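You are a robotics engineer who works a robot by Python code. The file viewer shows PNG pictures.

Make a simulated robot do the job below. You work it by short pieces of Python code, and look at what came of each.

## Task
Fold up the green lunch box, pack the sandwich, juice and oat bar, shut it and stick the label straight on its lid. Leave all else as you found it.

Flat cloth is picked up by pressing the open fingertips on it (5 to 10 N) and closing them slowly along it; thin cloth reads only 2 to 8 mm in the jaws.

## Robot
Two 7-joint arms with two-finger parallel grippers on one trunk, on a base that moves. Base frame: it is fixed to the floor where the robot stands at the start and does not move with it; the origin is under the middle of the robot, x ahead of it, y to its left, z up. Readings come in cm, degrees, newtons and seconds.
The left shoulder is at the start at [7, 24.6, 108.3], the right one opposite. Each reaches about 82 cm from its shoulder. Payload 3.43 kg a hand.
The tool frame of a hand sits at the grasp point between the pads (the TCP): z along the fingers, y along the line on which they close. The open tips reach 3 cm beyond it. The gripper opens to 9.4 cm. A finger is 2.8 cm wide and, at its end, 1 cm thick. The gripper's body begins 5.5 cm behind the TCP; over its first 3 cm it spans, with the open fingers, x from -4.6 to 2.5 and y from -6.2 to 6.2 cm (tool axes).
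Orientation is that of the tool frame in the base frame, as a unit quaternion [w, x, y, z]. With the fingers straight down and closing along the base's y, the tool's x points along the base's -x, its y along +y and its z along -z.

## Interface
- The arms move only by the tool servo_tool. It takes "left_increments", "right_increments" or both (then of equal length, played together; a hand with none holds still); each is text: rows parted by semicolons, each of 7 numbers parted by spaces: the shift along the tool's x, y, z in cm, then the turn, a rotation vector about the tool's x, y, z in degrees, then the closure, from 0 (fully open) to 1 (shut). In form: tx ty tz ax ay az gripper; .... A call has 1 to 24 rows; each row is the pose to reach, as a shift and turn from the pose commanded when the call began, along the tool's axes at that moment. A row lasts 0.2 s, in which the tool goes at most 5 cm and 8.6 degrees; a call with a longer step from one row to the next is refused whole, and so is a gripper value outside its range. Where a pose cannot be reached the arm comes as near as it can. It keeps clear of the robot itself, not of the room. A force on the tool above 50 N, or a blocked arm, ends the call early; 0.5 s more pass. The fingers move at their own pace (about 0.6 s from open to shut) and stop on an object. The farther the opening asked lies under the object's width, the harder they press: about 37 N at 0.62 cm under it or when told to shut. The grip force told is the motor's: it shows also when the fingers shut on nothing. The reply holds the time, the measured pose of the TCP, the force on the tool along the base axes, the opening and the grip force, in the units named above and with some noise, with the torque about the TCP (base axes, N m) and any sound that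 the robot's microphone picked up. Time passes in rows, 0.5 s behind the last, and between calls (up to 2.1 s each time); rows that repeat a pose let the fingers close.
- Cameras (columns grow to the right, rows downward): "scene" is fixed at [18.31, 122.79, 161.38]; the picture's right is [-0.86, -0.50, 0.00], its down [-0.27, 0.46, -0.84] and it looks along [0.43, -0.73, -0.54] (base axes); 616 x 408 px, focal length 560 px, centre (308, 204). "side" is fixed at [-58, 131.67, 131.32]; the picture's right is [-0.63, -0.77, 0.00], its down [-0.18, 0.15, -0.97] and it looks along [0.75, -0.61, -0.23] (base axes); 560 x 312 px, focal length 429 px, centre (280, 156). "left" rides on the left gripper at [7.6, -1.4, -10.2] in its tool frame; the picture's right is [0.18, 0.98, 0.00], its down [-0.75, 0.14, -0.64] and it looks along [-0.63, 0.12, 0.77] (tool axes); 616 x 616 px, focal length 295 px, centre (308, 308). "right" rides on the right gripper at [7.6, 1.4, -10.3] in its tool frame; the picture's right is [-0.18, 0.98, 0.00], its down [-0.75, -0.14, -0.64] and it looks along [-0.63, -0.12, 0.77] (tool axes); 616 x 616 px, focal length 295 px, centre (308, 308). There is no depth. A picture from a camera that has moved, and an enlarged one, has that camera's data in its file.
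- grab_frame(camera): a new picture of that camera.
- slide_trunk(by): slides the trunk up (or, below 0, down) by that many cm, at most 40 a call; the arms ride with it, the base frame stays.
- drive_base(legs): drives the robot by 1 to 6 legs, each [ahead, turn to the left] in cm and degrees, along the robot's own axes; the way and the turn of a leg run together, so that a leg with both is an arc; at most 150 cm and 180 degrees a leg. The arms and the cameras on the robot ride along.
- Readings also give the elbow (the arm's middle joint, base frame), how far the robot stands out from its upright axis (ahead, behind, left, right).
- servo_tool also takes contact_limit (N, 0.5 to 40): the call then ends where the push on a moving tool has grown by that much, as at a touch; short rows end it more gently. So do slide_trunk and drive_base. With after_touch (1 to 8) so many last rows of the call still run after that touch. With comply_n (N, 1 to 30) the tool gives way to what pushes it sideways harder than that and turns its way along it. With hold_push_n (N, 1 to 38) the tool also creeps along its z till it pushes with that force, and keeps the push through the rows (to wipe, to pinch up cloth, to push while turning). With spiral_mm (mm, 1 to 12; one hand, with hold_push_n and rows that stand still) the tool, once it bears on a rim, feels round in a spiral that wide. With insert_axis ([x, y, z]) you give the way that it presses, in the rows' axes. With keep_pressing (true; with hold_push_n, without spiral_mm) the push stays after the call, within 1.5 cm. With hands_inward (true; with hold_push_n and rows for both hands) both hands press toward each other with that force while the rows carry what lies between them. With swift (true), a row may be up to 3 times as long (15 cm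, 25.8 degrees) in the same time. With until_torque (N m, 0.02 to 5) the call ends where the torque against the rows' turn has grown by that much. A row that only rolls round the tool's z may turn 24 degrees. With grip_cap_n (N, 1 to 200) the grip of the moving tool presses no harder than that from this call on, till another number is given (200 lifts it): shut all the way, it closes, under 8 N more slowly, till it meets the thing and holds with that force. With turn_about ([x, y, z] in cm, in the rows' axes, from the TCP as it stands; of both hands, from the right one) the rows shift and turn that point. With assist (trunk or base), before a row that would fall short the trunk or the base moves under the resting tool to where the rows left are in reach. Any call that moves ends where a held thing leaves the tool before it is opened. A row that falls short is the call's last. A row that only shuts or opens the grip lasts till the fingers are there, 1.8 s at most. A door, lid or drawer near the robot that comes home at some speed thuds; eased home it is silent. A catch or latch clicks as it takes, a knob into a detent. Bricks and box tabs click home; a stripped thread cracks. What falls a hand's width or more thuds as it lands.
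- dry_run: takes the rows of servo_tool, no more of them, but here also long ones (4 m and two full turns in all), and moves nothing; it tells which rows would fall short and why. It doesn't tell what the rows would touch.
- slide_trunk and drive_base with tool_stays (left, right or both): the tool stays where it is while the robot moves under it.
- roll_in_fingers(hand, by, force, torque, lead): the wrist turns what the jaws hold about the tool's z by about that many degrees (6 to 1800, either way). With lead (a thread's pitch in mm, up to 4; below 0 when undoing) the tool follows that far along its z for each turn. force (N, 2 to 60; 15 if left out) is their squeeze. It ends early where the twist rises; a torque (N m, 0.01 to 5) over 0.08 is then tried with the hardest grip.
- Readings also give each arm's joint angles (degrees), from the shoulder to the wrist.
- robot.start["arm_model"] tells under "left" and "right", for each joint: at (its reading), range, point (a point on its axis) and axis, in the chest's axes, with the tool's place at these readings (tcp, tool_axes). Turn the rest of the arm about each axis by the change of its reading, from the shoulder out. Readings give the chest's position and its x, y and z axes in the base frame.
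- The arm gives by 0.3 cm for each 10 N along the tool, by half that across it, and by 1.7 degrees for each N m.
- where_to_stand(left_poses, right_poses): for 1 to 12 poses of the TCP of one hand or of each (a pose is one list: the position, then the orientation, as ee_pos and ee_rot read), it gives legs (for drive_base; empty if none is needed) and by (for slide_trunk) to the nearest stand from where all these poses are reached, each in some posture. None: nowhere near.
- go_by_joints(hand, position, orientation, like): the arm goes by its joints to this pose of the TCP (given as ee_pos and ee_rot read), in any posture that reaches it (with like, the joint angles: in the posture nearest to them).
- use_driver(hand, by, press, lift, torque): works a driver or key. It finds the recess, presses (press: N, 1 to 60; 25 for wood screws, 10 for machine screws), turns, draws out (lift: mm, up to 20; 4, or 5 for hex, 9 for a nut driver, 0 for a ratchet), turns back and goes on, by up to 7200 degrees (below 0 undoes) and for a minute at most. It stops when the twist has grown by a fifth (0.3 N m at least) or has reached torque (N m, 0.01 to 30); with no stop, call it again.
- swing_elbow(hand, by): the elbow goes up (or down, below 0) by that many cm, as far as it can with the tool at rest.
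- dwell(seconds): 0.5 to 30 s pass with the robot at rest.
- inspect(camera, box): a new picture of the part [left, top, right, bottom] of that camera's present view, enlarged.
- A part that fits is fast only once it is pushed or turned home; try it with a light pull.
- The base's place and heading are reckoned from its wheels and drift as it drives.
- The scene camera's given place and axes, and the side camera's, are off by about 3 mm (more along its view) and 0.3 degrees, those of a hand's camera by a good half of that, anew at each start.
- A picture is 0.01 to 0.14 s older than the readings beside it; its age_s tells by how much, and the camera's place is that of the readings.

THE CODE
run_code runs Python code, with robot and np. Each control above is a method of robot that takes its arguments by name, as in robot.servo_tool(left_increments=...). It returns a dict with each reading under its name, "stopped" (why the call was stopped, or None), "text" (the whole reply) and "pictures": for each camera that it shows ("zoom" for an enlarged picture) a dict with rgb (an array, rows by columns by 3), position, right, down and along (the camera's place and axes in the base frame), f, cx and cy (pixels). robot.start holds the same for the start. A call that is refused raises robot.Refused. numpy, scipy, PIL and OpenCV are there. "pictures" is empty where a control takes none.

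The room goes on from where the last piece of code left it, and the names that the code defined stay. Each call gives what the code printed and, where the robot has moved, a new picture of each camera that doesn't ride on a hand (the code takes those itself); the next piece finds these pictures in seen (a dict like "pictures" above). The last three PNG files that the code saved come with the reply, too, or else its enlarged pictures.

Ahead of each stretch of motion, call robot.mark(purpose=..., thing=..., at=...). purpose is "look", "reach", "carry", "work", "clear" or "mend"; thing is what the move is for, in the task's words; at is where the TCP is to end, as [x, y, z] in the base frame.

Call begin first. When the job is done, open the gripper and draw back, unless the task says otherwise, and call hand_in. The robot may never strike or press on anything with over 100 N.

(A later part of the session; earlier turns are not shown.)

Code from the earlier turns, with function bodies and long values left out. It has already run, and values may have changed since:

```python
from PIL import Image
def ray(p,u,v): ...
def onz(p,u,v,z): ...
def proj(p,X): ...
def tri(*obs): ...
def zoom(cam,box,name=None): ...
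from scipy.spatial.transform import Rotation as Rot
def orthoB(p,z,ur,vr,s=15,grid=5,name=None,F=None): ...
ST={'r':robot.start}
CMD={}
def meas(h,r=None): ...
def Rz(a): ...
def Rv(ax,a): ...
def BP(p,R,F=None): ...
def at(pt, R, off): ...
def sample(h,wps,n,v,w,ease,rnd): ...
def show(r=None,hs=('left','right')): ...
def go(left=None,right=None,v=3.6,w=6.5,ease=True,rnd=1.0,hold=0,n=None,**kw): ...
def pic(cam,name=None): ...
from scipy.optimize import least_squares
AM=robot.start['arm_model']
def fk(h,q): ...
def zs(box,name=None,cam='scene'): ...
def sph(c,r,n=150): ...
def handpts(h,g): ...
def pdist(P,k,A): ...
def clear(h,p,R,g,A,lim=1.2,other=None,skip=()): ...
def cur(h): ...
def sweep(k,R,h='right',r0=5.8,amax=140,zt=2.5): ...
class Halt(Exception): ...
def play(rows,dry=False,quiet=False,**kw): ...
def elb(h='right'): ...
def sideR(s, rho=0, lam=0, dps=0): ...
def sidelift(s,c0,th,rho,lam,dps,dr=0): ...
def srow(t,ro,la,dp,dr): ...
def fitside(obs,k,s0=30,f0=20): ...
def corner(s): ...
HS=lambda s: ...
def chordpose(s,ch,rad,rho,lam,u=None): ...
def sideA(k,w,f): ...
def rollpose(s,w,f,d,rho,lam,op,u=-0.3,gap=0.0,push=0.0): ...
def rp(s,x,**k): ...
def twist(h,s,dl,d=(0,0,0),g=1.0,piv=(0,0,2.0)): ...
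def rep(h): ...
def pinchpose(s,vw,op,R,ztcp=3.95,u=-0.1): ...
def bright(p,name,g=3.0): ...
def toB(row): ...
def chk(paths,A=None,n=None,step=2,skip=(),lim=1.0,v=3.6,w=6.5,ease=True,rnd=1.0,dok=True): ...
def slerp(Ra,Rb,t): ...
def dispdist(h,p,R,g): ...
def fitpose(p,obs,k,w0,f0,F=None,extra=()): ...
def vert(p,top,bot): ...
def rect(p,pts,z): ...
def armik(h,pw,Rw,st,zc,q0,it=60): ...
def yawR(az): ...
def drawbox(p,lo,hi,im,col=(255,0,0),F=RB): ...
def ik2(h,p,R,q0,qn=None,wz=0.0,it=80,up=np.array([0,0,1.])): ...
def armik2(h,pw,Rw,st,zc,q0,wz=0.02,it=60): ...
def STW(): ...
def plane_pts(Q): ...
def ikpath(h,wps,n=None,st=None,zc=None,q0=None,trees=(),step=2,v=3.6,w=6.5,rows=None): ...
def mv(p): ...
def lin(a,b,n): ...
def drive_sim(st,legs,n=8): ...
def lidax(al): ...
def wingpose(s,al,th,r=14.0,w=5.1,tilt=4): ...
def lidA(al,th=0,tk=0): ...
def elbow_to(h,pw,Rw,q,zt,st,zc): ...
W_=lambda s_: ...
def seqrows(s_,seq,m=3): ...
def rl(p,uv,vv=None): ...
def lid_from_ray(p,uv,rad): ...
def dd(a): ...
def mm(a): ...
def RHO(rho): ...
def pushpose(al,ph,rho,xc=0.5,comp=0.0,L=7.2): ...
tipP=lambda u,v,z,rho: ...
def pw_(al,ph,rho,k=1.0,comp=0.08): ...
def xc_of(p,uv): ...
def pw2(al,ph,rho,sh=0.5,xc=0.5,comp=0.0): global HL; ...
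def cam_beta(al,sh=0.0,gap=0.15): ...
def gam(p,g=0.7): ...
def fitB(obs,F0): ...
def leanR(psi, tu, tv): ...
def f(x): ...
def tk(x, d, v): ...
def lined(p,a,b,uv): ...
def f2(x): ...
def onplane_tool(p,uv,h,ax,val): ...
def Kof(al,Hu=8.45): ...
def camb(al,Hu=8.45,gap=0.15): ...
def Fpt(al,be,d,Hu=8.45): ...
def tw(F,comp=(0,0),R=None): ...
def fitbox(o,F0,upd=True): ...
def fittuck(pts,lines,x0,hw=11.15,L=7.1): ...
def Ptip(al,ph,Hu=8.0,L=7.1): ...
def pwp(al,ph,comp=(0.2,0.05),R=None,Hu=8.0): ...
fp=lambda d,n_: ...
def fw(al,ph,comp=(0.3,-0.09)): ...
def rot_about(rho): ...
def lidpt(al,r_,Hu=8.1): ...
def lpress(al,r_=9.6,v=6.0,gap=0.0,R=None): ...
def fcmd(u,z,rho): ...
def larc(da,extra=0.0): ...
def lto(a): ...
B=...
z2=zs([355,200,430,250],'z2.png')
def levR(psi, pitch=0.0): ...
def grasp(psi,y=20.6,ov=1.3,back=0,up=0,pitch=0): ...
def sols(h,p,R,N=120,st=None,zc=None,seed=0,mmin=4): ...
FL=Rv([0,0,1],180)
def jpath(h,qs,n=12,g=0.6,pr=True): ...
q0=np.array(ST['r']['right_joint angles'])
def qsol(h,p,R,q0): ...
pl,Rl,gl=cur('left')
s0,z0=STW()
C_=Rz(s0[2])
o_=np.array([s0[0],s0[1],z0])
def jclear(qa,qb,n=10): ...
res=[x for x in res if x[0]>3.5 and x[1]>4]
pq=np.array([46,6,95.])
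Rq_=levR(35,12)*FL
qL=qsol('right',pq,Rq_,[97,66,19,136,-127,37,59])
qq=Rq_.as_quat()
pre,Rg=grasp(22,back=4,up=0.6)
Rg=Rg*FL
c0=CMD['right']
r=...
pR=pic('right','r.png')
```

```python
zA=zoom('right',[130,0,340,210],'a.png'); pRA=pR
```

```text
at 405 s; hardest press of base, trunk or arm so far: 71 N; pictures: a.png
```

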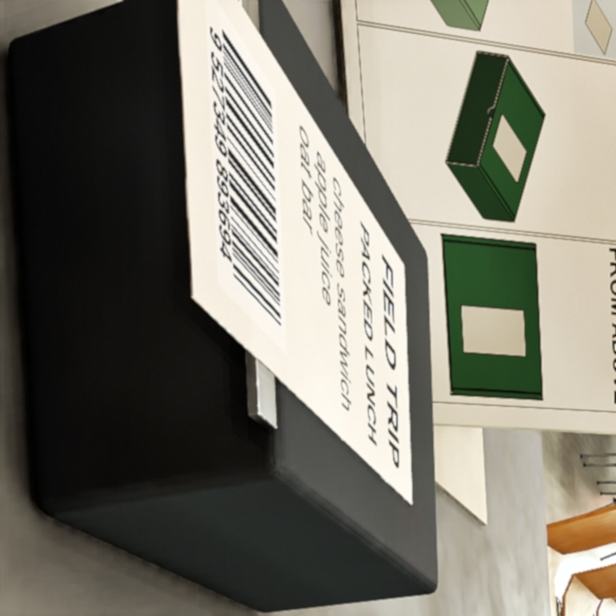

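```python
LL,LW=11.45,7.68
def labpts(x): # x,y,z of near-edge centre, yaw -> nearR, farR, farL, nearL
    R=Rz(x[3]); return np.array(x[:3])+R.apply([[0,-LW/2,0],[LL,-LW/2,0],[LL,LW/2,0],[0,LW/2,0]])
def f(x):
    P=labpts(x); return np.r_[(proj(zA,P[:3])-np.array([(192,296),(412,504),(404,263)])).ravel(),lined(zA,P[0],P[3],(177,3)),lined(zA,P[2],P[3],(216,2)),(x[3]+1.5)*3]
s=least_squares(f,[49.85,21.25,87.55,-1.5]); print(s.x.round(2),s.fun.round(1)); LX=s.x
for uv in[(262,419),(277,428),(250,416),(256,358)]: print(uv,onz(zA,*uv,s.x[2]-0.05).round(2))
print(onz(zA,50,515,80.0).round(2),onz(zA,10,45,80).round(2))
```

```text
[50.75 21.76 86.62 -2.08] [ -0.6   4.5  -5.8  -2.   -5.9   3.1   0.3 -10.5  -1.7]
(262, 419) [53.23 16.6  86.57]
(277, 428) [53.91 16.66 86.57]
(250, 416) [52.7  16.45 86.57]
(256, 358) [53.13 17.96 86.57]
[53.28 15.18 80.  ] [53.32 26.69 80.  ]
at 405 s; hardest press of base, trunk or arm so far: 71 N; pictures: none, as the robot has not moved
```

```python
for z in(86.6,87.0,87.3,87.55):
    P=np.array([onz(zA,*uv,z) for uv in[(192,296),(412,504),(404,263),(177,3),(216,2)]]); S=np.array([onz(z2,*uv,z) for uv in[(572,210),(205,93),(86,220)]])
    print(z,'hand',P[:,:2].round(2).tolist(),'L %.2f W %.2f'%(np.linalg.norm(P[0]-P[1]),np.linalg.norm(P[1]-P[2])),'off',(P[:3]-S)[:,:2].round(2).tolist())
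zB=zs([345,195,435,275],'z2.png')
zC=zoom('right',[125,110,290,225],'a.png')
```

```text
86.6 hand [[50.67, 18.05], [62.62, 17.63], [62.93, 25.62], [50.87, 23.92], [52.35, 25.14]] L 11.96 W 8.00 off [[1.51, 2.47], [1.85, 2.36], [1.94, 2.55]]
87.0 hand [[50.09, 17.67], [61.63, 17.26], [61.93, 24.98], [50.28, 23.33], [51.71, 24.52]] L 11.55 W 7.73 off [[1.09, 1.51], [1.08, 1.41], [1.16, 1.37]]
87.3 hand [[49.65, 17.38], [60.89, 16.98], [61.17, 24.5], [49.83, 22.9], [51.23, 24.05]] L 11.24 W 7.52 off [[0.78, 0.79], [0.51, 0.7], [0.58, 0.49]]
87.55 hand [[49.28, 17.14], [60.27, 16.75], [60.55, 24.1], [49.46, 22.53], [50.83, 23.65]] L 10.99 W 7.35 off [[0.52, 0.19], [0.03, 0.11], [0.1, -0.25]]
at 405 s; hardest press of base, trunk or arm so far: 71 N; pictures: z2.png, a.png
```

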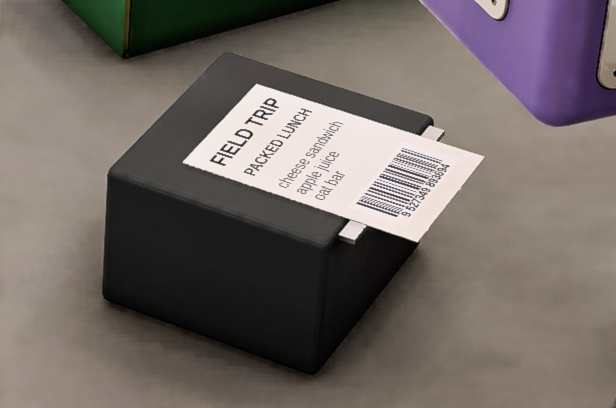

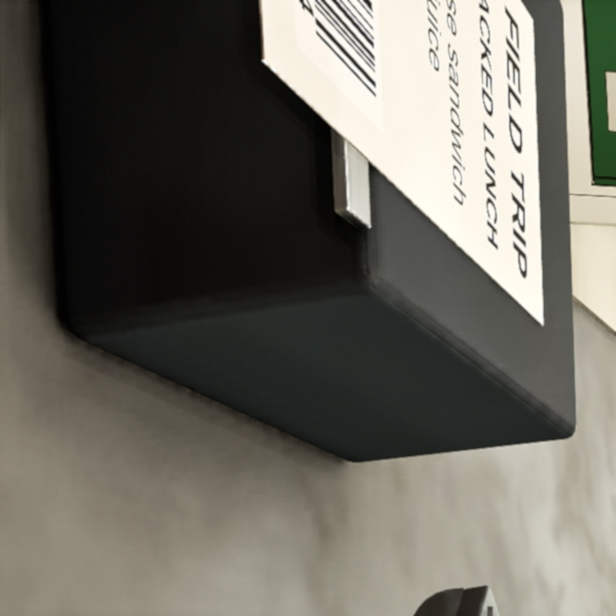

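```python
LN=np.array([50.0,21.3,87.25]); LA=-1.7
def grasp(psi=22,dy=-0.6,ov=1.3,back=0,up=0):
    R=levR(psi+LA,0)*FL; tip=LN+Rz(LA).apply([ov,dy,0]); return at(tip,R,[0,0,3+back])+[0,0,up],R
pre,Rg=grasp(back=3.5,up=0.15)
RL3=leanR(-180,3,30); OFL=np.array([0,-2.7,2.95])
pl,Rl,gl=cur('left')
wL_=[(*BP(pl+[0.3,0,2.5],Rl),gl),(*BP(at([3.6,0.0,14.5],RL3,OFL),RL3),gl)]
wR_=[(np.array([44.9,15.0,90.0]),slerp(CMD['right'][1],Rg,0.7),0.68),(pre,Rg,0.72)]
print([round(dispdist('right',*toB(w_)),1) for w_ in sample('right',wR_,8,3.6,6.5,True,1.0)])
go(left=wL_,right=wR_,n=8,dry=True)
r=go(left=wL_,right=wR_,n=8,hold=1)
print(r['right_elbow'],r['right_ee_pos'])
pR=pic('right'); pL=pic('left')
Image.fromarray(np.hstack([gam(pL),gam(pR)])).save('o.png')
```

```text
[np.float64(8.6), np.float64(7.1), np.float64(5.4), np.float64(3.9), np.float64(2.9), np.float64(2.2), np.float64(1.9), np.float64(1.9)]
DRY 8 every row is in reach
L box [ 3.37 -0.85 18.45] z [ 0.04 -0.5  -0.87] y [-0.03 -0.87  0.5 ] F [-0.78  0.08  0.1 ] open 3.78 gf 0.0 err [-0.02  0.01  0.05] q [ 121.  -18.   10.   73. -146.   45.  -20.]
R box [-37.43   6.69   7.34] z [0.58 0.81 0.  ] y [-0.  0.  1.] F [0.36 0.   0.  ] open 2.62 gf 0.0 err [-0.06  0.01 -0.06] q [  43.   39.   44.  117. -117.   75.   10.]
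[21.93, -15.81, 105.32] [45.14, 18.45, 87.34]
at 407 s; hardest press of base, trunk or arm so far: 71 N; pictures: scene, side, o.png
```

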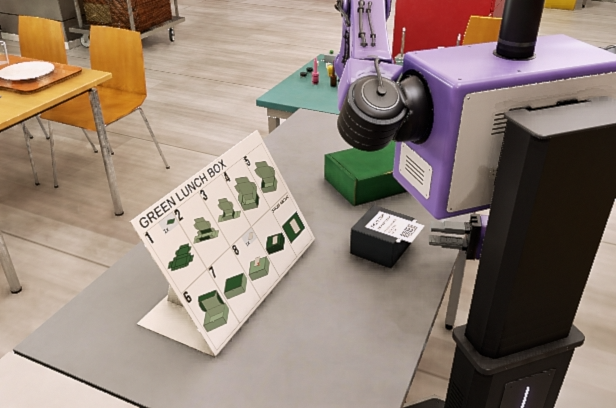

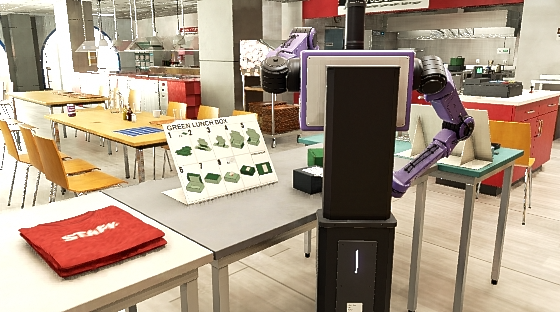

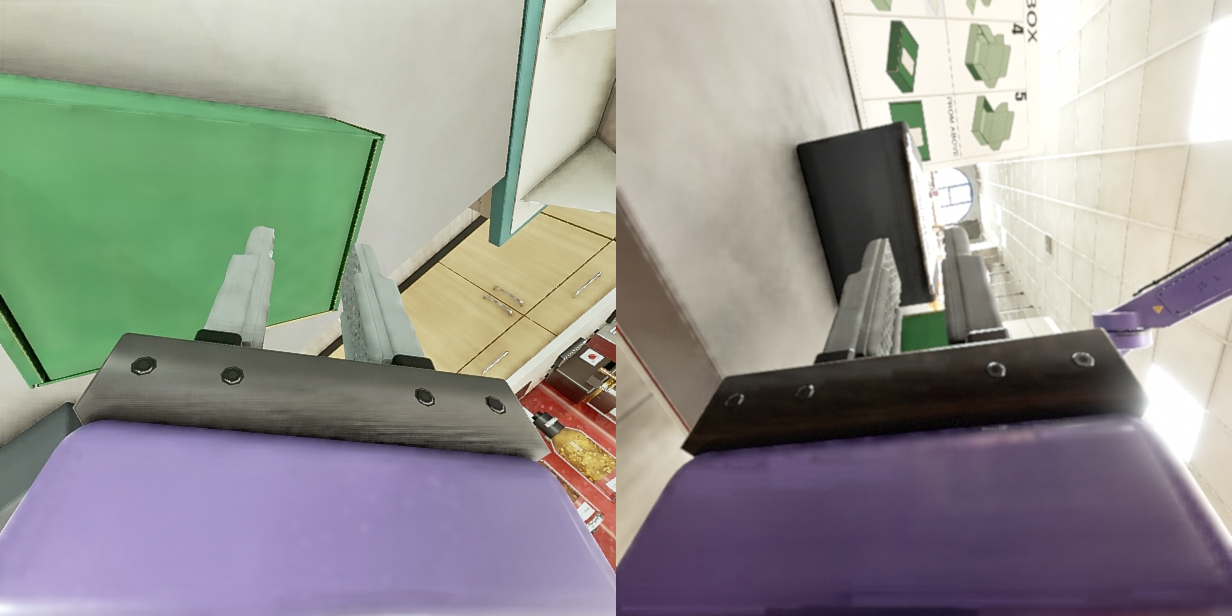

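```python
zD=zoom('right',[220,110,400,290]); zE=zoom('right',[250,215,360,325])
Image.fromarray(np.hstack([gam(zD,0.9),gam(zE,0.9)])).save('a.png')
zF=zs([385,205,475,265],'z2.png'); z1=zs([315,140,405,215],'z1.png')
```

```text
at 407 s; hardest press of base, trunk or arm so far: 71 N; pictures: a.png, z2.png, z1.png
```

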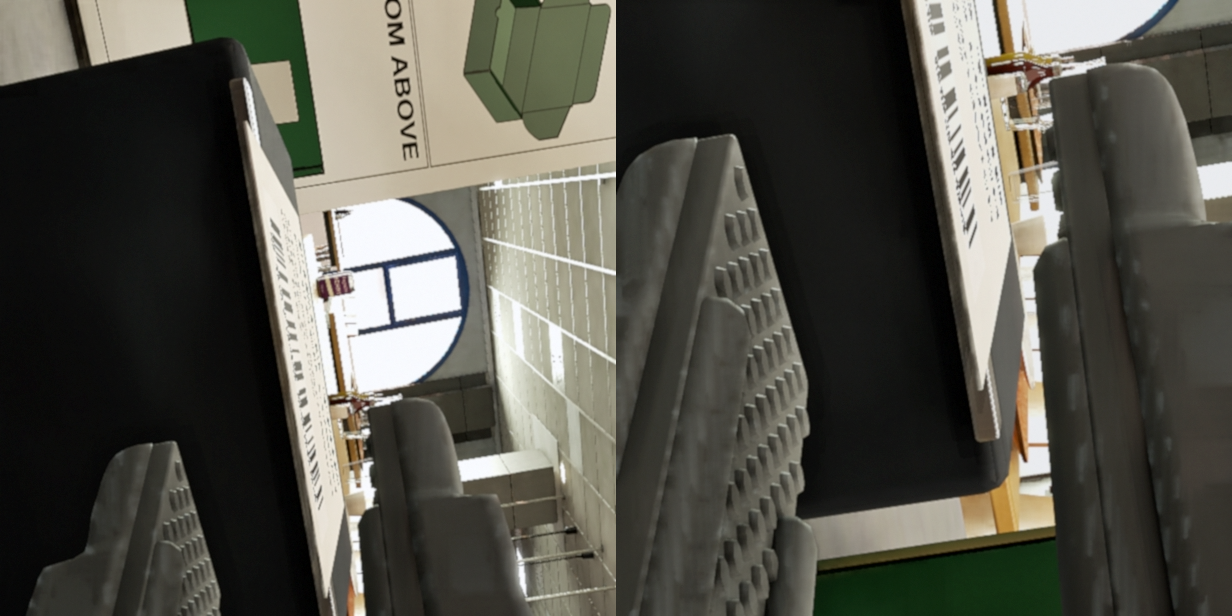

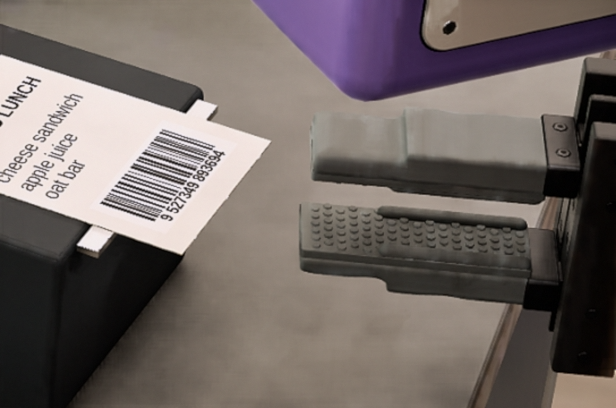

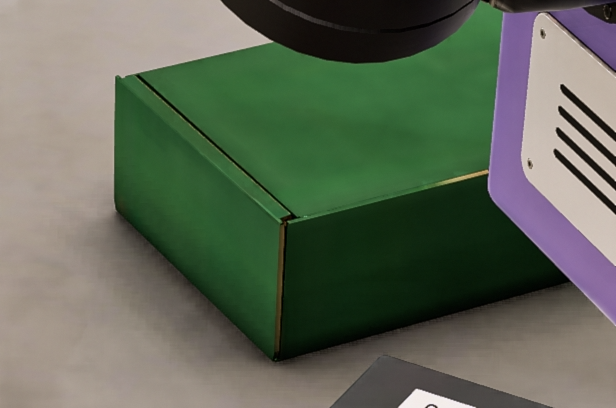

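```python
X,e=tri((zA,192,296),(zE,365,392)); print('near right',X.round(2),e)
P,R_=meas('right')
for nm,p,uv,xx in[('nearL',zD,(244,121),50.1),('nearR',zE,(365,392),49.9)]:
    o,d=ray(p,*uv); print(nm,(o+d*(xx-o[0])/d[0]).round(2))
offs=[]
for xx,uv in[(-1.35,(301,204)),(1.35,(300,258))]:
    W=P+R_.apply([xx,-1.31,3.0]); offs.append(W-onz(zF,*uv,W[2])); print(W.round(2),offs[-1].round(2))
OF3=np.mean(offs,0)
for z in(87.2,87.35,87.5): print(z,[(onz(zF,*uv,z)+OF3).round(2)[:2].tolist() for uv in[(272,140),(182,254),(101,252),(219,105)]])
print('pad corner check',onplane_tool(zE,(117,134),'right',1,-1.31),onplane_tool(zE,(191,385),'right',1,-1.31), onplane_tool(zE,(117,134),'right',2,3.0))
```

```text
near right [49.79 17.48 87.24] [0.034597876794928775, 0.034597876794921774]
nearL [50.1  25.04 87.25]
nearR [49.9  17.47 87.26]
[48.42 18.23 86.04] [1.17 0.36 0.  ]
[47.48 20.76 86.03] [ 1.26 -0.05  0.  ]
87.2 [[50.18, 16.56], [50.41, 24.29], [52.75, 25.52], [52.52, 15.46]]
87.35 [[50.12, 16.78], [50.35, 24.49], [52.68, 25.72], [52.45, 15.68]]
87.5 [[50.06, 16.99], [50.29, 24.69], [52.61, 25.92], [52.38, 15.9]]
pad corner check [ 2.03 -1.31  1.56] [-0.41 -1.31  1.56] [ 1.35 -1.64  3.  ]
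at 407 s; hardest press of base, trunk or arm so far: 71 N; pictures: none, as the robot has not moved
```

```python
print('lower',onplane_tool(zE,(117,134),'right',2,3.0),onplane_tool(zE,(191,385),'right',2,3.0),'upper',onplane_tool(zE,(436,80),'right',2,3.0),onplane_tool(zE,(437,492),'right',2,3.0))
print('outer faces: lower',onplane_tool(zD,(92,505),'right',0,1.35),'upper',onplane_tool(zE,(577,175),'right',0,1.35))
P,R_=meas('right'); print('label edge in tool frame',R_.inv().apply(np.array([49.9,21,87.25])-P))
```

```text
lower [ 1.35 -1.64  3.  ] [-1.39 -1.64  3.  ] upper [1.33 1.18 3.  ] [-3.18  0.54  3.  ]
outer faces: lower [ 1.35 -2.63  1.53] upper [1.35 2.15 0.94]
label edge in tool frame [ 0.73 -0.09  5.35]
at 407 s; hardest press of base, trunk or arm so far: 71 N; pictures: none, as the robot has not moved
```

```python
LN=np.array([49.95,21.25,87.48]); LA=-1.7
pg,Rg=grasp(ov=1.45); pg=pg+[0,0,0.05]
robot.mark(purpose='reach',thing='label',at=pg.round(1).tolist())
rows=sample('right',[(pg,Rg,0.78)],4,3.6,6.5,True,0.3)
rows+=[(pg,Rg,0.86),(pg,Rg,0.93),(pg,Rg,1.0),(pg,Rg,1.0),(pg,Rg,1.0)]
r=play({'right':rows},grip_cap_n=25)
rep('right'); print(r['right_ee_pos'],pg)
zF=zs([355,200,455,267],'z2.png'); zD=zoom('right',[220,150,400,330],'a.png')
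```

```text
R box [-35.21   9.59   7.49] z [0.58 0.81 0.  ] y [-0. -0.  1.] F [-0.17 -0.11  2.1 ] open 0.0 gf 9.5 err [ 0.01  0.06 -0.04] q [  43.   35.   48.  115. -112.   72.   10.]
  >> left_mean force: [0.01, -0.1, -0.23]
  >> right_mean force: [-0.27, -0.12, 1.38]
open 0.0 gf 9.5 M [0.02, -0.04, 0.01] F [-0.16 -0.25  1.38] lean 54.4 []
[48.61, 19.61, 87.49] [48.57 19.57 87.53]
at 409 s; hardest press of base, trunk or arm so far: 71 N; pictures: scene, side, z2.png, a.png
```

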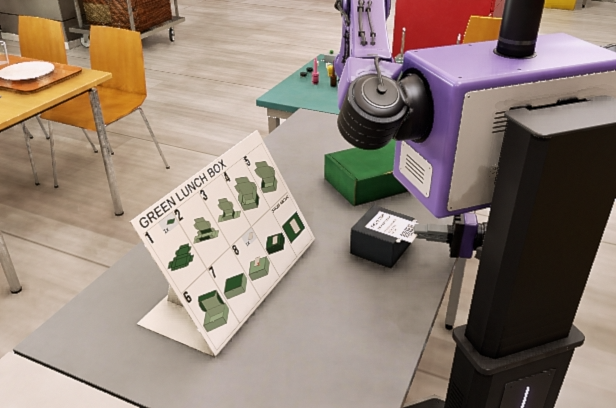

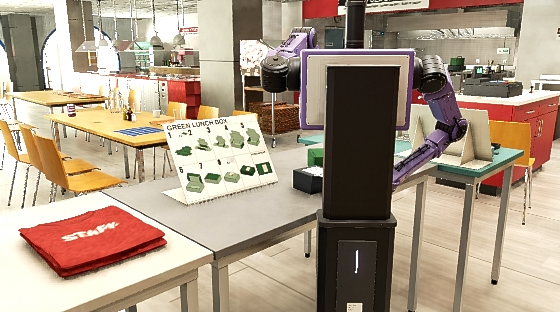

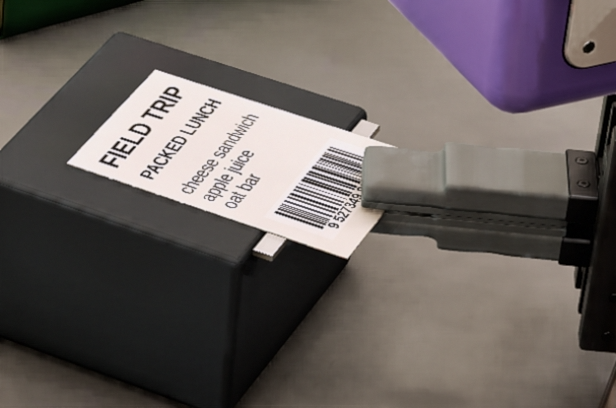

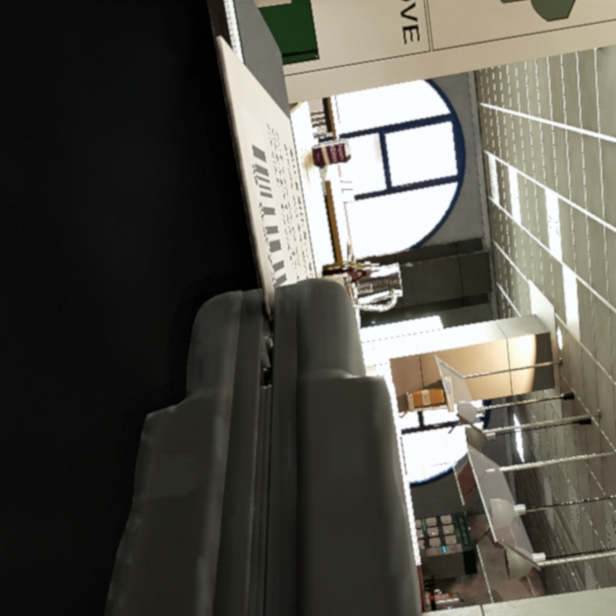

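```python
robot.mark(purpose='carry',thing='label',at=B.W(np.array([-7.0,-3.1,9.6])).round(1).tolist())
w_=[(pg+[-0.25,0,0.9],Rg,1.0),(pg+[-0.6,0,2.6],Rg,1.0)]
r=go(right=w_,n=6,ease=False,hold=2,contact_limit=9,rnd=0.2)
rep('right'); print(r['right_ee_pos'])
zF=zs([345,190,455,270],'z2.png'); zD=zoom('right',[200,110,440,350],'a.png')
```

```text
R box [-35.79   9.17   9.94] z [ 0.58  0.81 -0.  ] y [-0.  0.  1.] F [-0.33 -0.58  0.4 ] open 0.0 gf 9.0 err [-0.08 -0.02 -0.19] q [  44.   37.   47.  121. -110.   71.    7.]
  >> left_mean force: [-0.24, 0.05, 0.12]
  >> right_mean force: [-0.04, 0.1, 0.03]
open 0.0 gf 9.0 M [-0.01, 0.0, 0.05] F [-0.09  0.06  0.03] lean 54.4 []
[47.89, 19.59, 89.94]
at 411 s; hardest press of base, trunk or arm so far: 71 N; pictures: scene, side, z2.png, a.png
```

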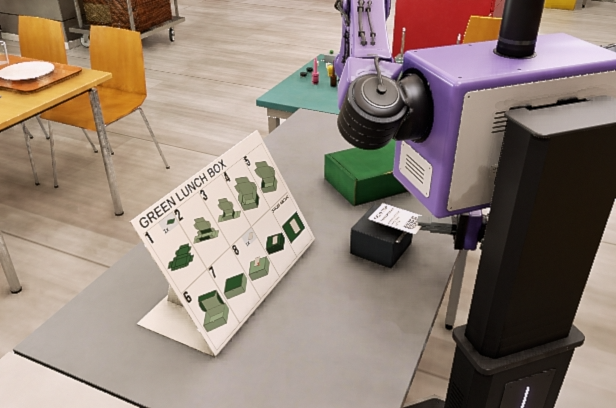

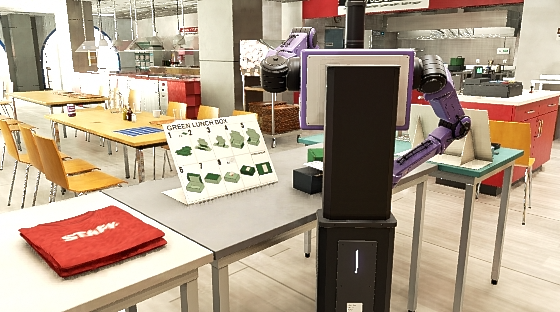

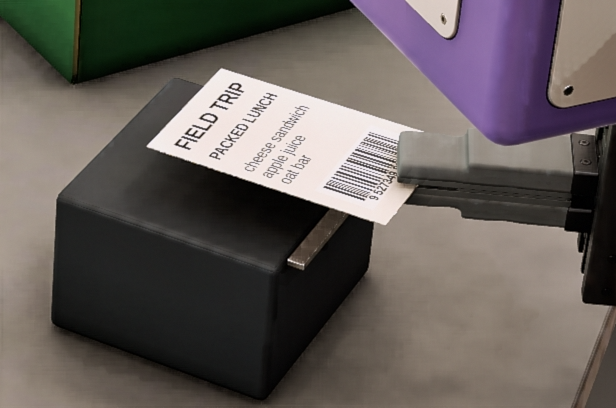

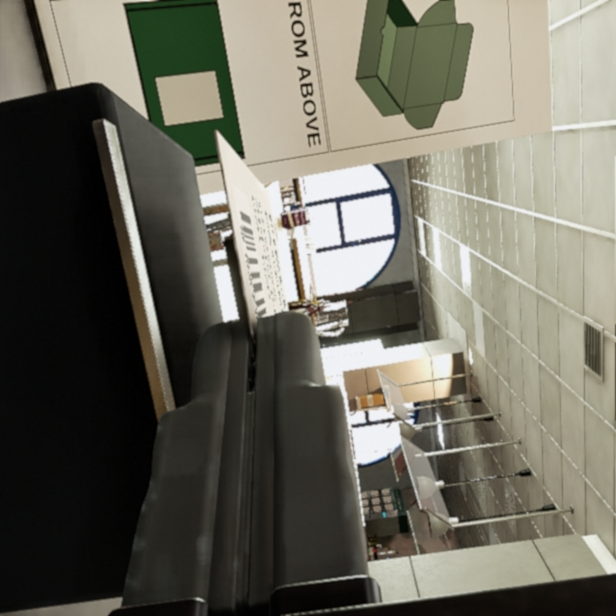

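```python
P,R_=meas('right')
C3=np.array([onz(zF,*uv,P[2]) for uv in[(146,147),(222,68),(385,225)]]); print('L %.2f W %.2f'%(np.linalg.norm(C3[0]-C3[2]),np.linalg.norm(C3[0]-C3[1])),'yaw long',np.degrees(np.arctan2(*(C3[0]-C3[2])[[1,0]])),'short',np.degrees(np.arctan2(*(C3[0]-C3[1])[[1,0]]))-90)
C0=np.array([onz(z2,*uv,87.48) for uv in[(86,220),(205,93),(464,346)]]); print('moved',(C3-C0).round(2),'hand moved',(P-np.array([48.61,19.61,87.49])).round(2))
print('hand heading',np.degrees(np.arctan2(*R_.apply([0,0,1])[[1,0]])),'before',22-1.7)
zb=zoom('left',[300,90,420,210]); za=zoom('left',[0,280,120,400]); ze=zoom('left',[280,250,380,350])
Image.fromarray(np.hstack([gam(za),gam(zb),gam(ze)])).save('a.png')
```

```text
L 11.41 W 7.78 yaw long -1.3616591084804308 short -1.876882279227715
moved [[-0.59 -0.01  2.46]
 [-0.63 -0.07  2.46]
 [-0.55  0.01  2.46]] hand moved [-0.72 -0.02  2.45]
hand heading 20.394391167442965 before 20.3
at 411 s; hardest press of base, trunk or arm so far: 71 N; pictures: a.png
```

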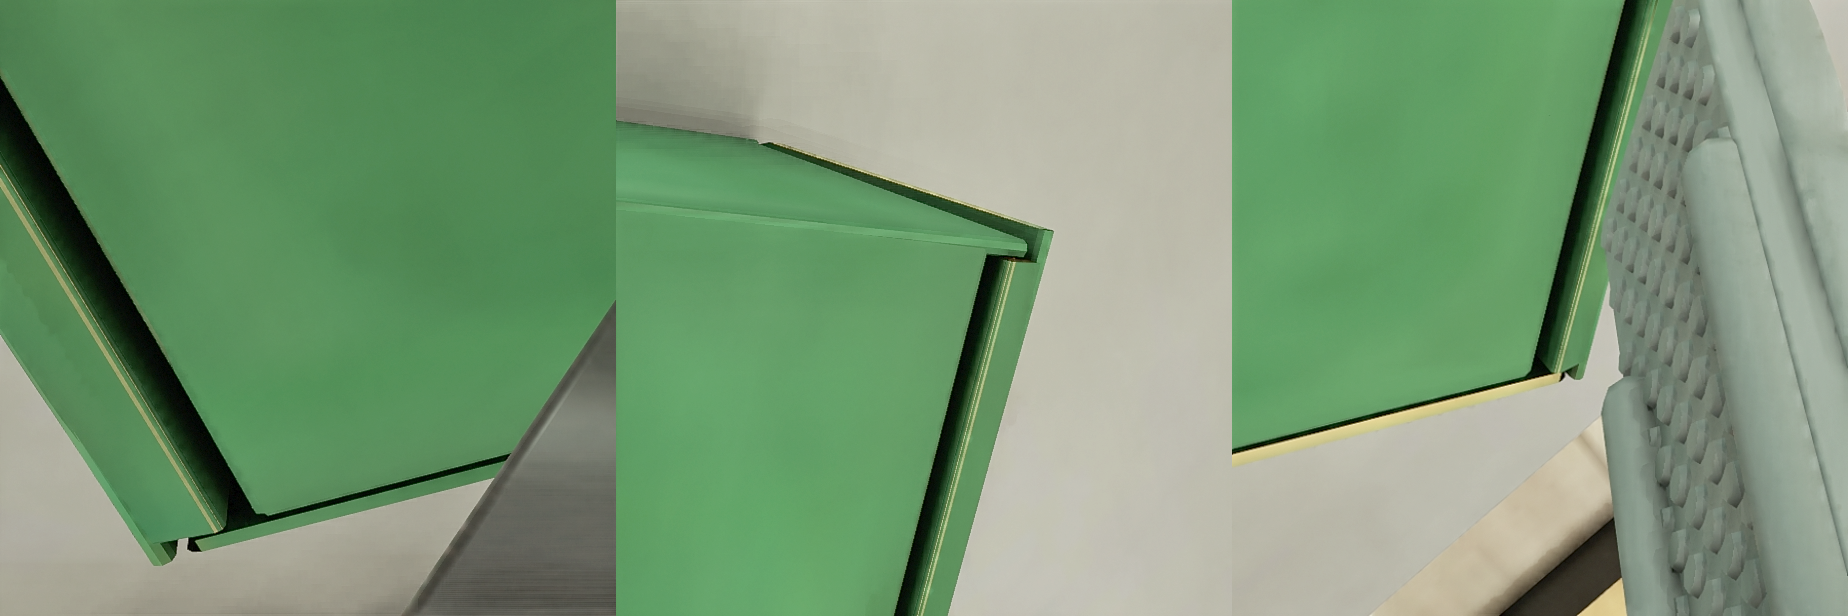

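```python
lidc=np.array([B.B(onz(p,*uv,88.0)) for p,uv in[(za,(257,513)),(zb,(370,254)),(ze,(298,374))]]); print(lidc.round(2))
P,R_=meas('right')
Rlab=Rz(-1.55); near=np.array([49.35,21.23,P[2]])
LT_R=R_.inv()*Rlab; LT_far=R_.inv().apply(near+Rlab.apply([LL,0,0])-P)   # far-edge centre in the tool frame
def place(u=5.72,v=-1.87,z=8.0,tilt=9,yaw=0,g=1.0):
    Rl_=Rz(B.a+yaw)*Rv([0,1,0],tilt); R=Rl_*LT_R.inv(); return (at(B.W(np.array([u,v,z])),R,LT_far),R,g)
hov=place(z=9.0)
mid1=(np.array([50.5,12.5,92.3]),slerp(R_,hov[1],0.3),1.0); mid2=(hov[0]+Rz(B.a).apply([-5,1.5,1.6]),slerp(R_,hov[1],0.8),1.0)
wR_=[mid1,mid2,hov]
rows=sample('right',wR_,12,3.6,6.5,True,1.5)
for w_ in rows:
    p_,R2,g=toB(w_); far=p_+R2.apply(LT_far); print(p_.round(1),'far',far.round(1),'disp %.1f'%dispdist('right',p_,R2,g),clear('right',p_,R2,g,lidA(0,90,90),other=cur('left')))
ikpath('right',wR_,step=3); go(right=wR_,dry=True)
```

```text
[[ -8.35  11.97   8.  ]
 [  7.9  -11.6    8.  ]
 [ -8.45 -11.53   8.  ]]
[-34.3   8.2  10.6] far [-24.   16.1  10.5] disp 1.8 hands 32.4
[-32.5   6.9  11.3] far [-21.9  14.3  10.9] disp 2.4 hands 30.3
[-30.3   5.6  11.7] far [-19.3  12.5  11.2] disp 3.0 hands 27.9
[-27.8   4.3  12.1] far [-16.5  10.5  11.5] disp 4.1 hands 25.2
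[-25.    3.   12.4] far [-13.3   8.6  11.5] disp 6.3 hands 22.5
[-21.9   1.8  12.4] far [-10.    6.9  11.4] disp 8.1 hands 19.8
[-18.9   0.6  12.5] far [-6.8  5.1 11.3] disp 8.0 hands 17.3
[-15.9  -0.5  12.5] far [-3.6  3.4 11.1] disp 8.8 hands 14.8
[-13.2  -1.5  12.3] far [-0.7  1.8 10.7] disp 9.2 hands 12.1
[-10.7  -2.4  12. ] far [ 1.8  0.3 10.3] disp 10.1 hands 9.9
[-8.7 -3.  11.5] far [ 4.  -0.9  9.7] disp 11.0 hands 8.3
[-7.  -3.5 11. ] far [ 5.7 -1.9  9. ] disp 11.6 hands 7.2
0 [48.8 17.3 90.8] e0.0/0.0 mg21(j4) q [  47.   40.   47.  123. -108.   72.    8.] el [ 22. -17. 107.] arm/hand []
3 [54.   7.5 92.4] e0.0/0.0 mg18(j4) q [ 56.  48.  52. 126. -96.  71.  12.] el [ 21. -19. 111.] arm/hand []
6 [61.2 -2.7 92.3] e0.0/0.0 mg26(j4) q [ 64.  47.  58. 118. -78.  67.  18.] el [ 23. -20. 114.] arm/hand []
8 [64.6 -7.1 91. ] e0.0/0.0 mg34(j4) q [ 65.  43.  60. 110. -70.  67.  20.] el [ 25. -20. 114.] arm/hand []
DRY 9 every row is in reach
at 411 s; hardest press of base, trunk or arm so far: 71 N; pictures: scene, side
```

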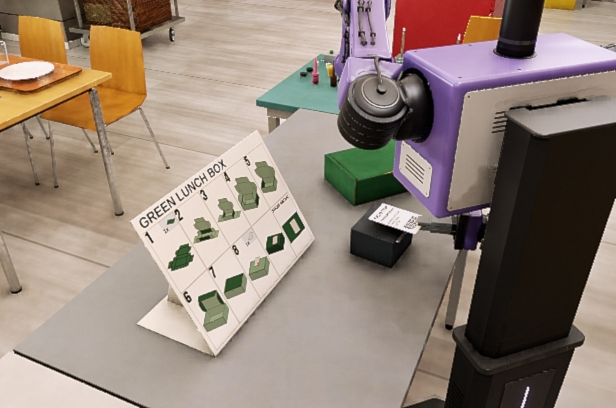

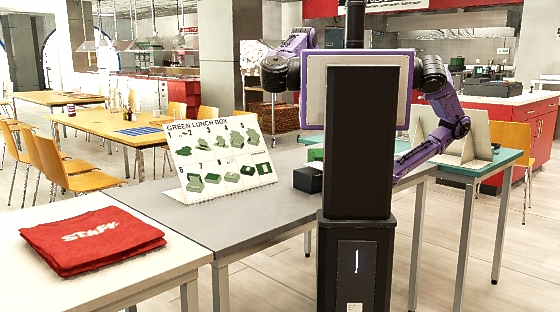

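```python
robot.mark(purpose='carry',thing='label',at=place()[0].round(1).tolist())
r=play({'right':rows+[rows[-1]]})
pL=pic('left','l.png'); pR=pic('right','r.png'); z1=zs([315,130,415,215],'z1.png')
```

```text
R box [-6.99 -3.63 11.03] z [ 0.92  0.38 -0.14] y [0.15 0.   0.99] F [0.47 0.56 0.1 ] open 0.0 gf 9.4 err [-0.   -0.08  0.02] q [ 64.  44.  62. 111. -71.  67.  19.]
at 414 s; hardest press of base, trunk or arm so far: 71 N; pictures: scene, side, l.png, r.png, z1.png
```

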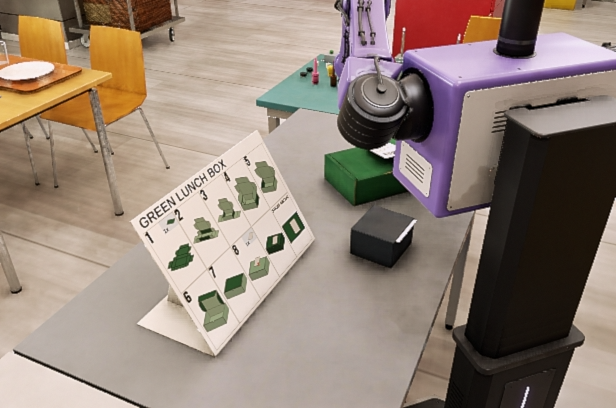

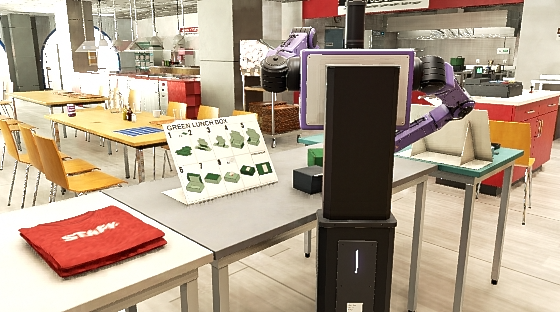

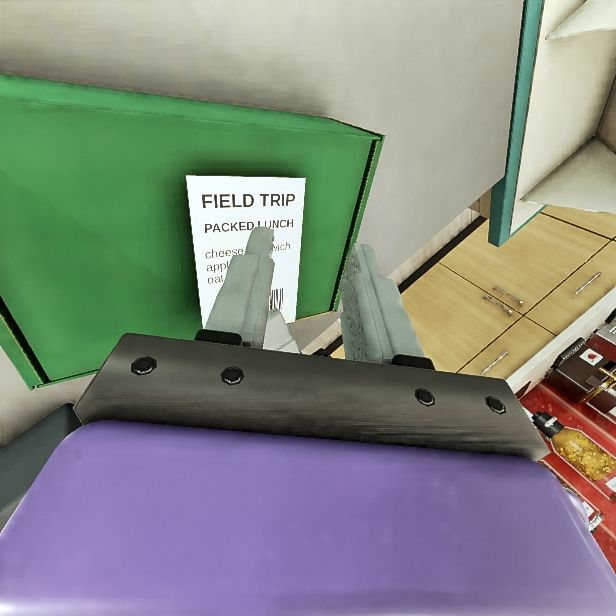

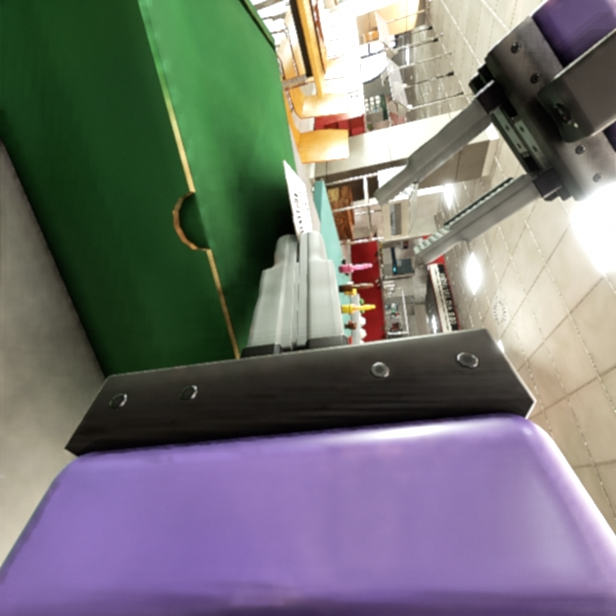

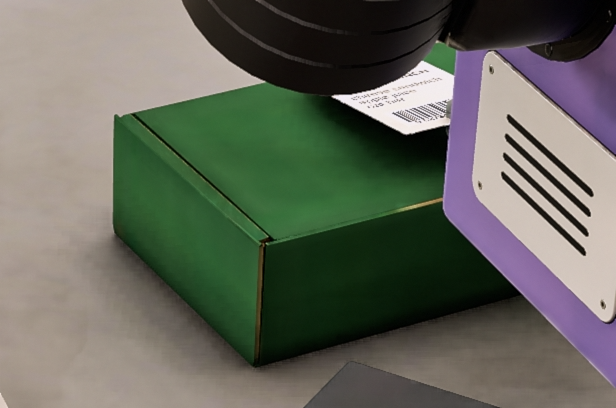

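```python
zl=zoom('left',[165,160,335,330],'a.png'); pL=pic('left')
```

```text
at 414 s; hardest press of base, trunk or arm so far: 71 N; pictures: a.png
```

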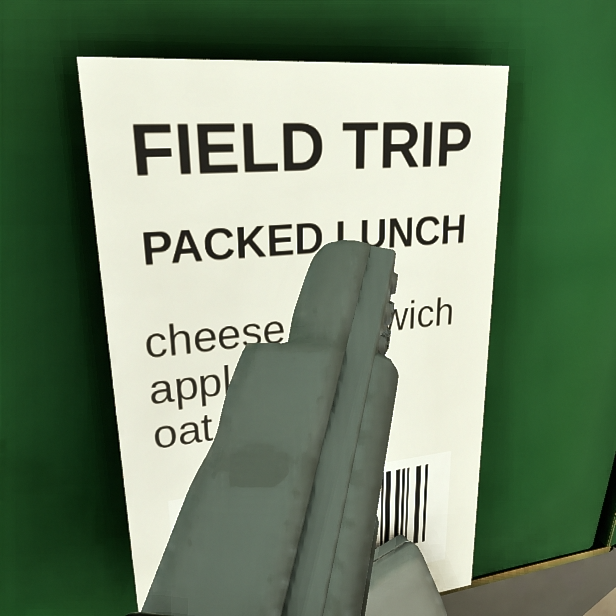

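```python
def flab(x,obs_far,obs_lines,p):
    R=Rz(B.a+x[3])*Rv([0,1,0],x[4])*Rv([1,0,0],x[5]); c=B.W(np.array(x[:3])); Q=c+R.apply([[0,LW/2,0],[0,-LW/2,0],[-LL,LW/2,0],[-LL,-LW/2,0]])
    res=list((proj(p,Q[:2])-np.array(obs_far)).ravel())
    for s_,uv in obs_lines: res.append(lined(p,Q[s_],Q[s_+2],uv))
    return res,Q
far=[(77,56),(509,66)]; lines=[(0,(138,610)),(1,(471,585))]
s=least_squares(lambda x:np.r_[flab(x,far,lines,zl)[0],(x[4]-9)*3,x[5]*3],[5.7,-1.9,9,0,9,0]); print('far centre u,v,z, yaw,tilt,roll',s.x.round(2),s.fun.round(1))
s2=least_squares(lambda x:np.r_[flab(x,far,lines,zl)[0],(x[4]-9)*10,x[5]*10,(x[2]-9.0)*200],[5.7,-1.9,9,0,9,0]); print(s2.x.round(2),s2.fun.round(1))
# lid edges in the same camera
FLc,RRc,FRc=lidc
print('front edge yaw',np.degrees(np.arctan2(-(FLc-FRc)[0],(FLc-FRc)[1])),'right edge yaw',np.degrees(np.arctan2((RRc-FRc)[1],(RRc-FRc)[0])))
za2=zoom('left',[0,60,120,180]); Image.fromarray(gam(za2)).save('a.png')
for z in(7.8,8.0,8.2): 
    c=np.array([B.B(onz(p,*uv,80+z)) for p,uv in[(za,(257,513)),(za,(5,88)),(zb,(370,254)),(zb,(5,208)),(ze,(298,374))]]); print(z,c[:,:2].round(2).tolist())
Image.fromarray(orthoB(pL,8.0,(-11,11),(-16,16),s=25,grid=2)).save('o.png')
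```

```text
far centre u,v,z, yaw,tilt,roll [ 5.44 -1.88  8.92 -0.67  8.98  0.01] [-0.  -0.  -0.   0.1  0.   0.  -0.1  0. ]
[ 5.46 -1.86  9.   -0.68  8.98  0.04] [-0.7  0.   1.1  0.2 -0.6  0.8 -0.2  0.4 -0.2]
front edge yaw -0.2576650582034248 right edge yaw -0.24649326026582957
7.8 [[-8.55, 12.04], [-1.35, 12.04], [7.87, -11.78], [8.0, -5.59], [-8.65, -11.71]]
8.0 [[-8.35, 11.97], [-1.22, 11.97], [7.9, -11.6], [8.02, -5.48], [-8.45, -11.53]]
8.2 [[-8.15, 11.9], [-1.1, 11.91], [7.93, -11.42], [8.05, -5.36], [-8.25, -11.35]]
at 414 s; hardest press of base, trunk or arm so far: 71 N; pictures: a.png, o.png
```

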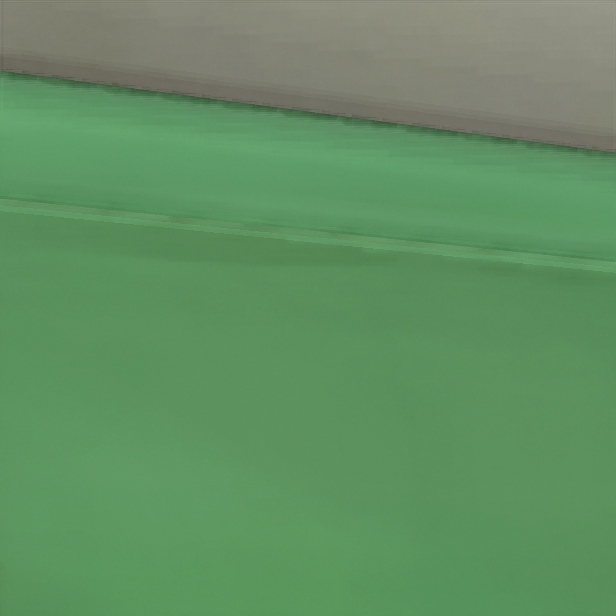

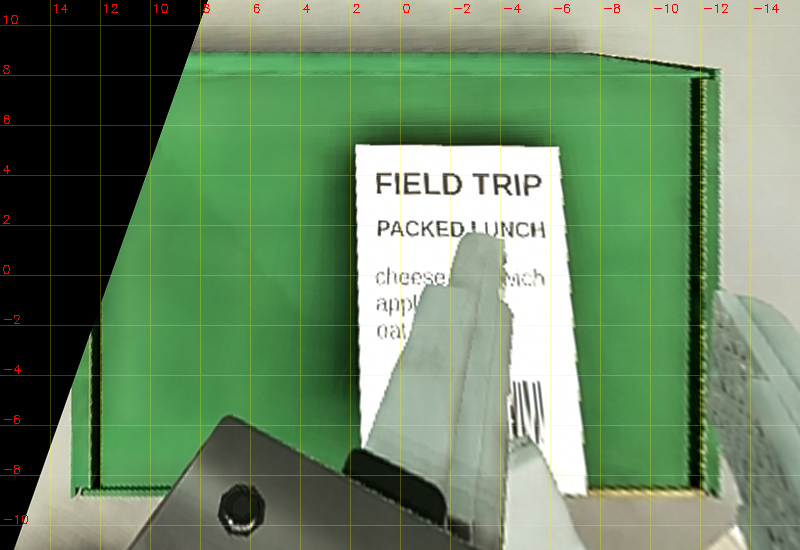

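```python
PL=dict(u=5.84,v=-1.70,yaw=0.4,tilt=8.2)
dn=place(z=8.05,**PL)
RL3=leanR(-180,1,30); OFC=np.array([0,-2.7,2.95])
def ltip(u,v,z): return (*BP(at([u,v,z],RL3,OFC),RL3),gl)
print(clear('right',*toB(dn),lidA(0,90,90),other=toB(ltip(4.9,-1.7,8.6))))
rowsR=sample('right',[place(z=8.6,**PL),dn],5,3.6,6.5,True,0.1); rowsR+=[rowsR[-1]]*2
rowsL=sample('left',[ltip(4.9,-1.6,9.5)],6,3.6,6.5,True,0.1); rowsL+=[rowsL[-1]]
play({'left':rowsL,'right':rowsR},dry=True)
robot.mark(purpose='carry',thing='label',at=dn[0].round(1).tolist())
r=play({'left':rowsL,'right':rowsR})
print([l for l in r['text'].split('\n') if 'ound' in l or 'lick' in l])
pL=pic('left','l.png'); zr=zoom('right',[220,130,400,310],'r.png')
```

```text
fing-front 0.6, fing-lid 0.3, fing-tuck 0.4, hands 7.2
DRY 7 every row is in reach
L box [ 4.85 -2.47 13.31] z [ 0.02 -0.5  -0.87] y [-0.01 -0.87  0.5 ] F [ 0.75 -0.22 -0.3 ] open 3.78 gf 0.1 err [ 0.02 -0.01 -0.09] q [ 109.  -20.    6.   60. -149.   47.  -17.]
R box [-6.83 -3.48 10.  ] z [ 0.91  0.38 -0.13] y [0.14 0.   0.99] F [-0.13 -0.69  0.3 ] open 0.0 gf 9.5 err [ 0.06 -0.01  0.12] q [ 63.  43.  61. 109. -73.  67.  20.]
[]
at 416 s; hardest press of base, trunk or arm so far: 71 N; pictures: scene, side, l.png, r.png
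```

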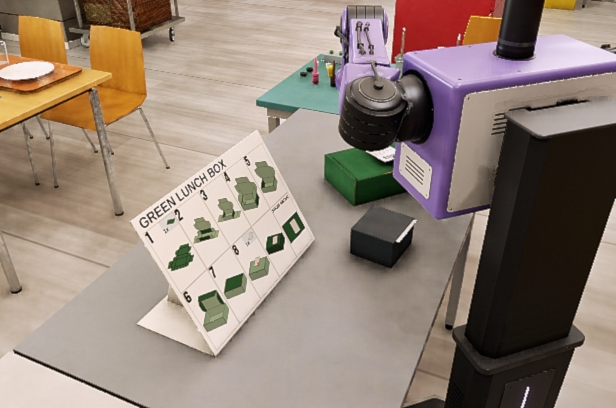

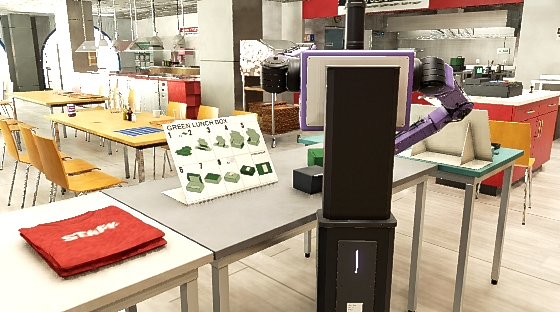

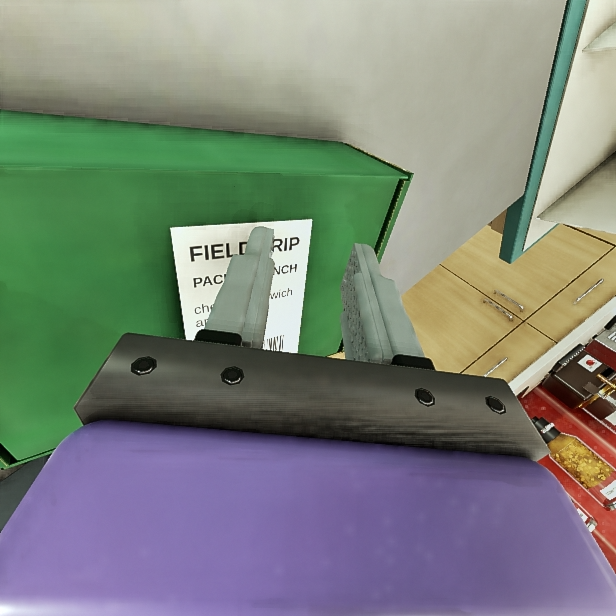

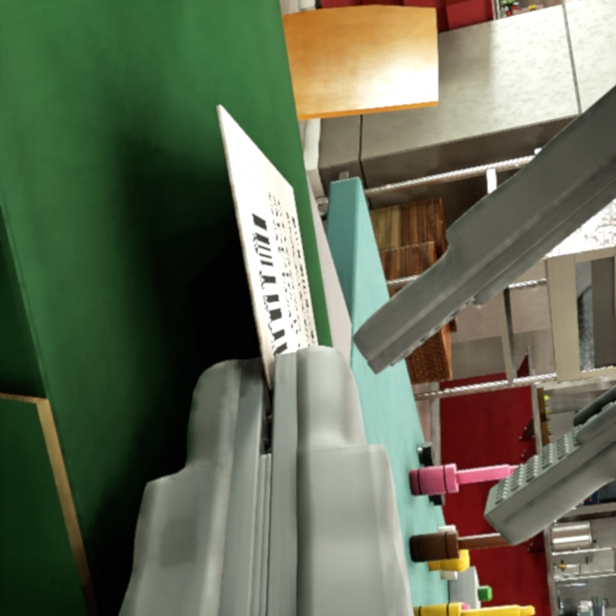

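```python
zl=zoom('left',[160,195,330,365]); zb=zoom('left',[310,130,430,250])
Image.fromarray(np.hstack([gam(zl,0.9),gam(zb)])).save('a.png')
Image.fromarray(orthoB(pL,8.05,(-11,11),(-16,16),s=25,grid=2)).save('o.png')
```

```text
at 416 s; hardest press of base, trunk or arm so far: 71 N; pictures: a.png, o.png
```

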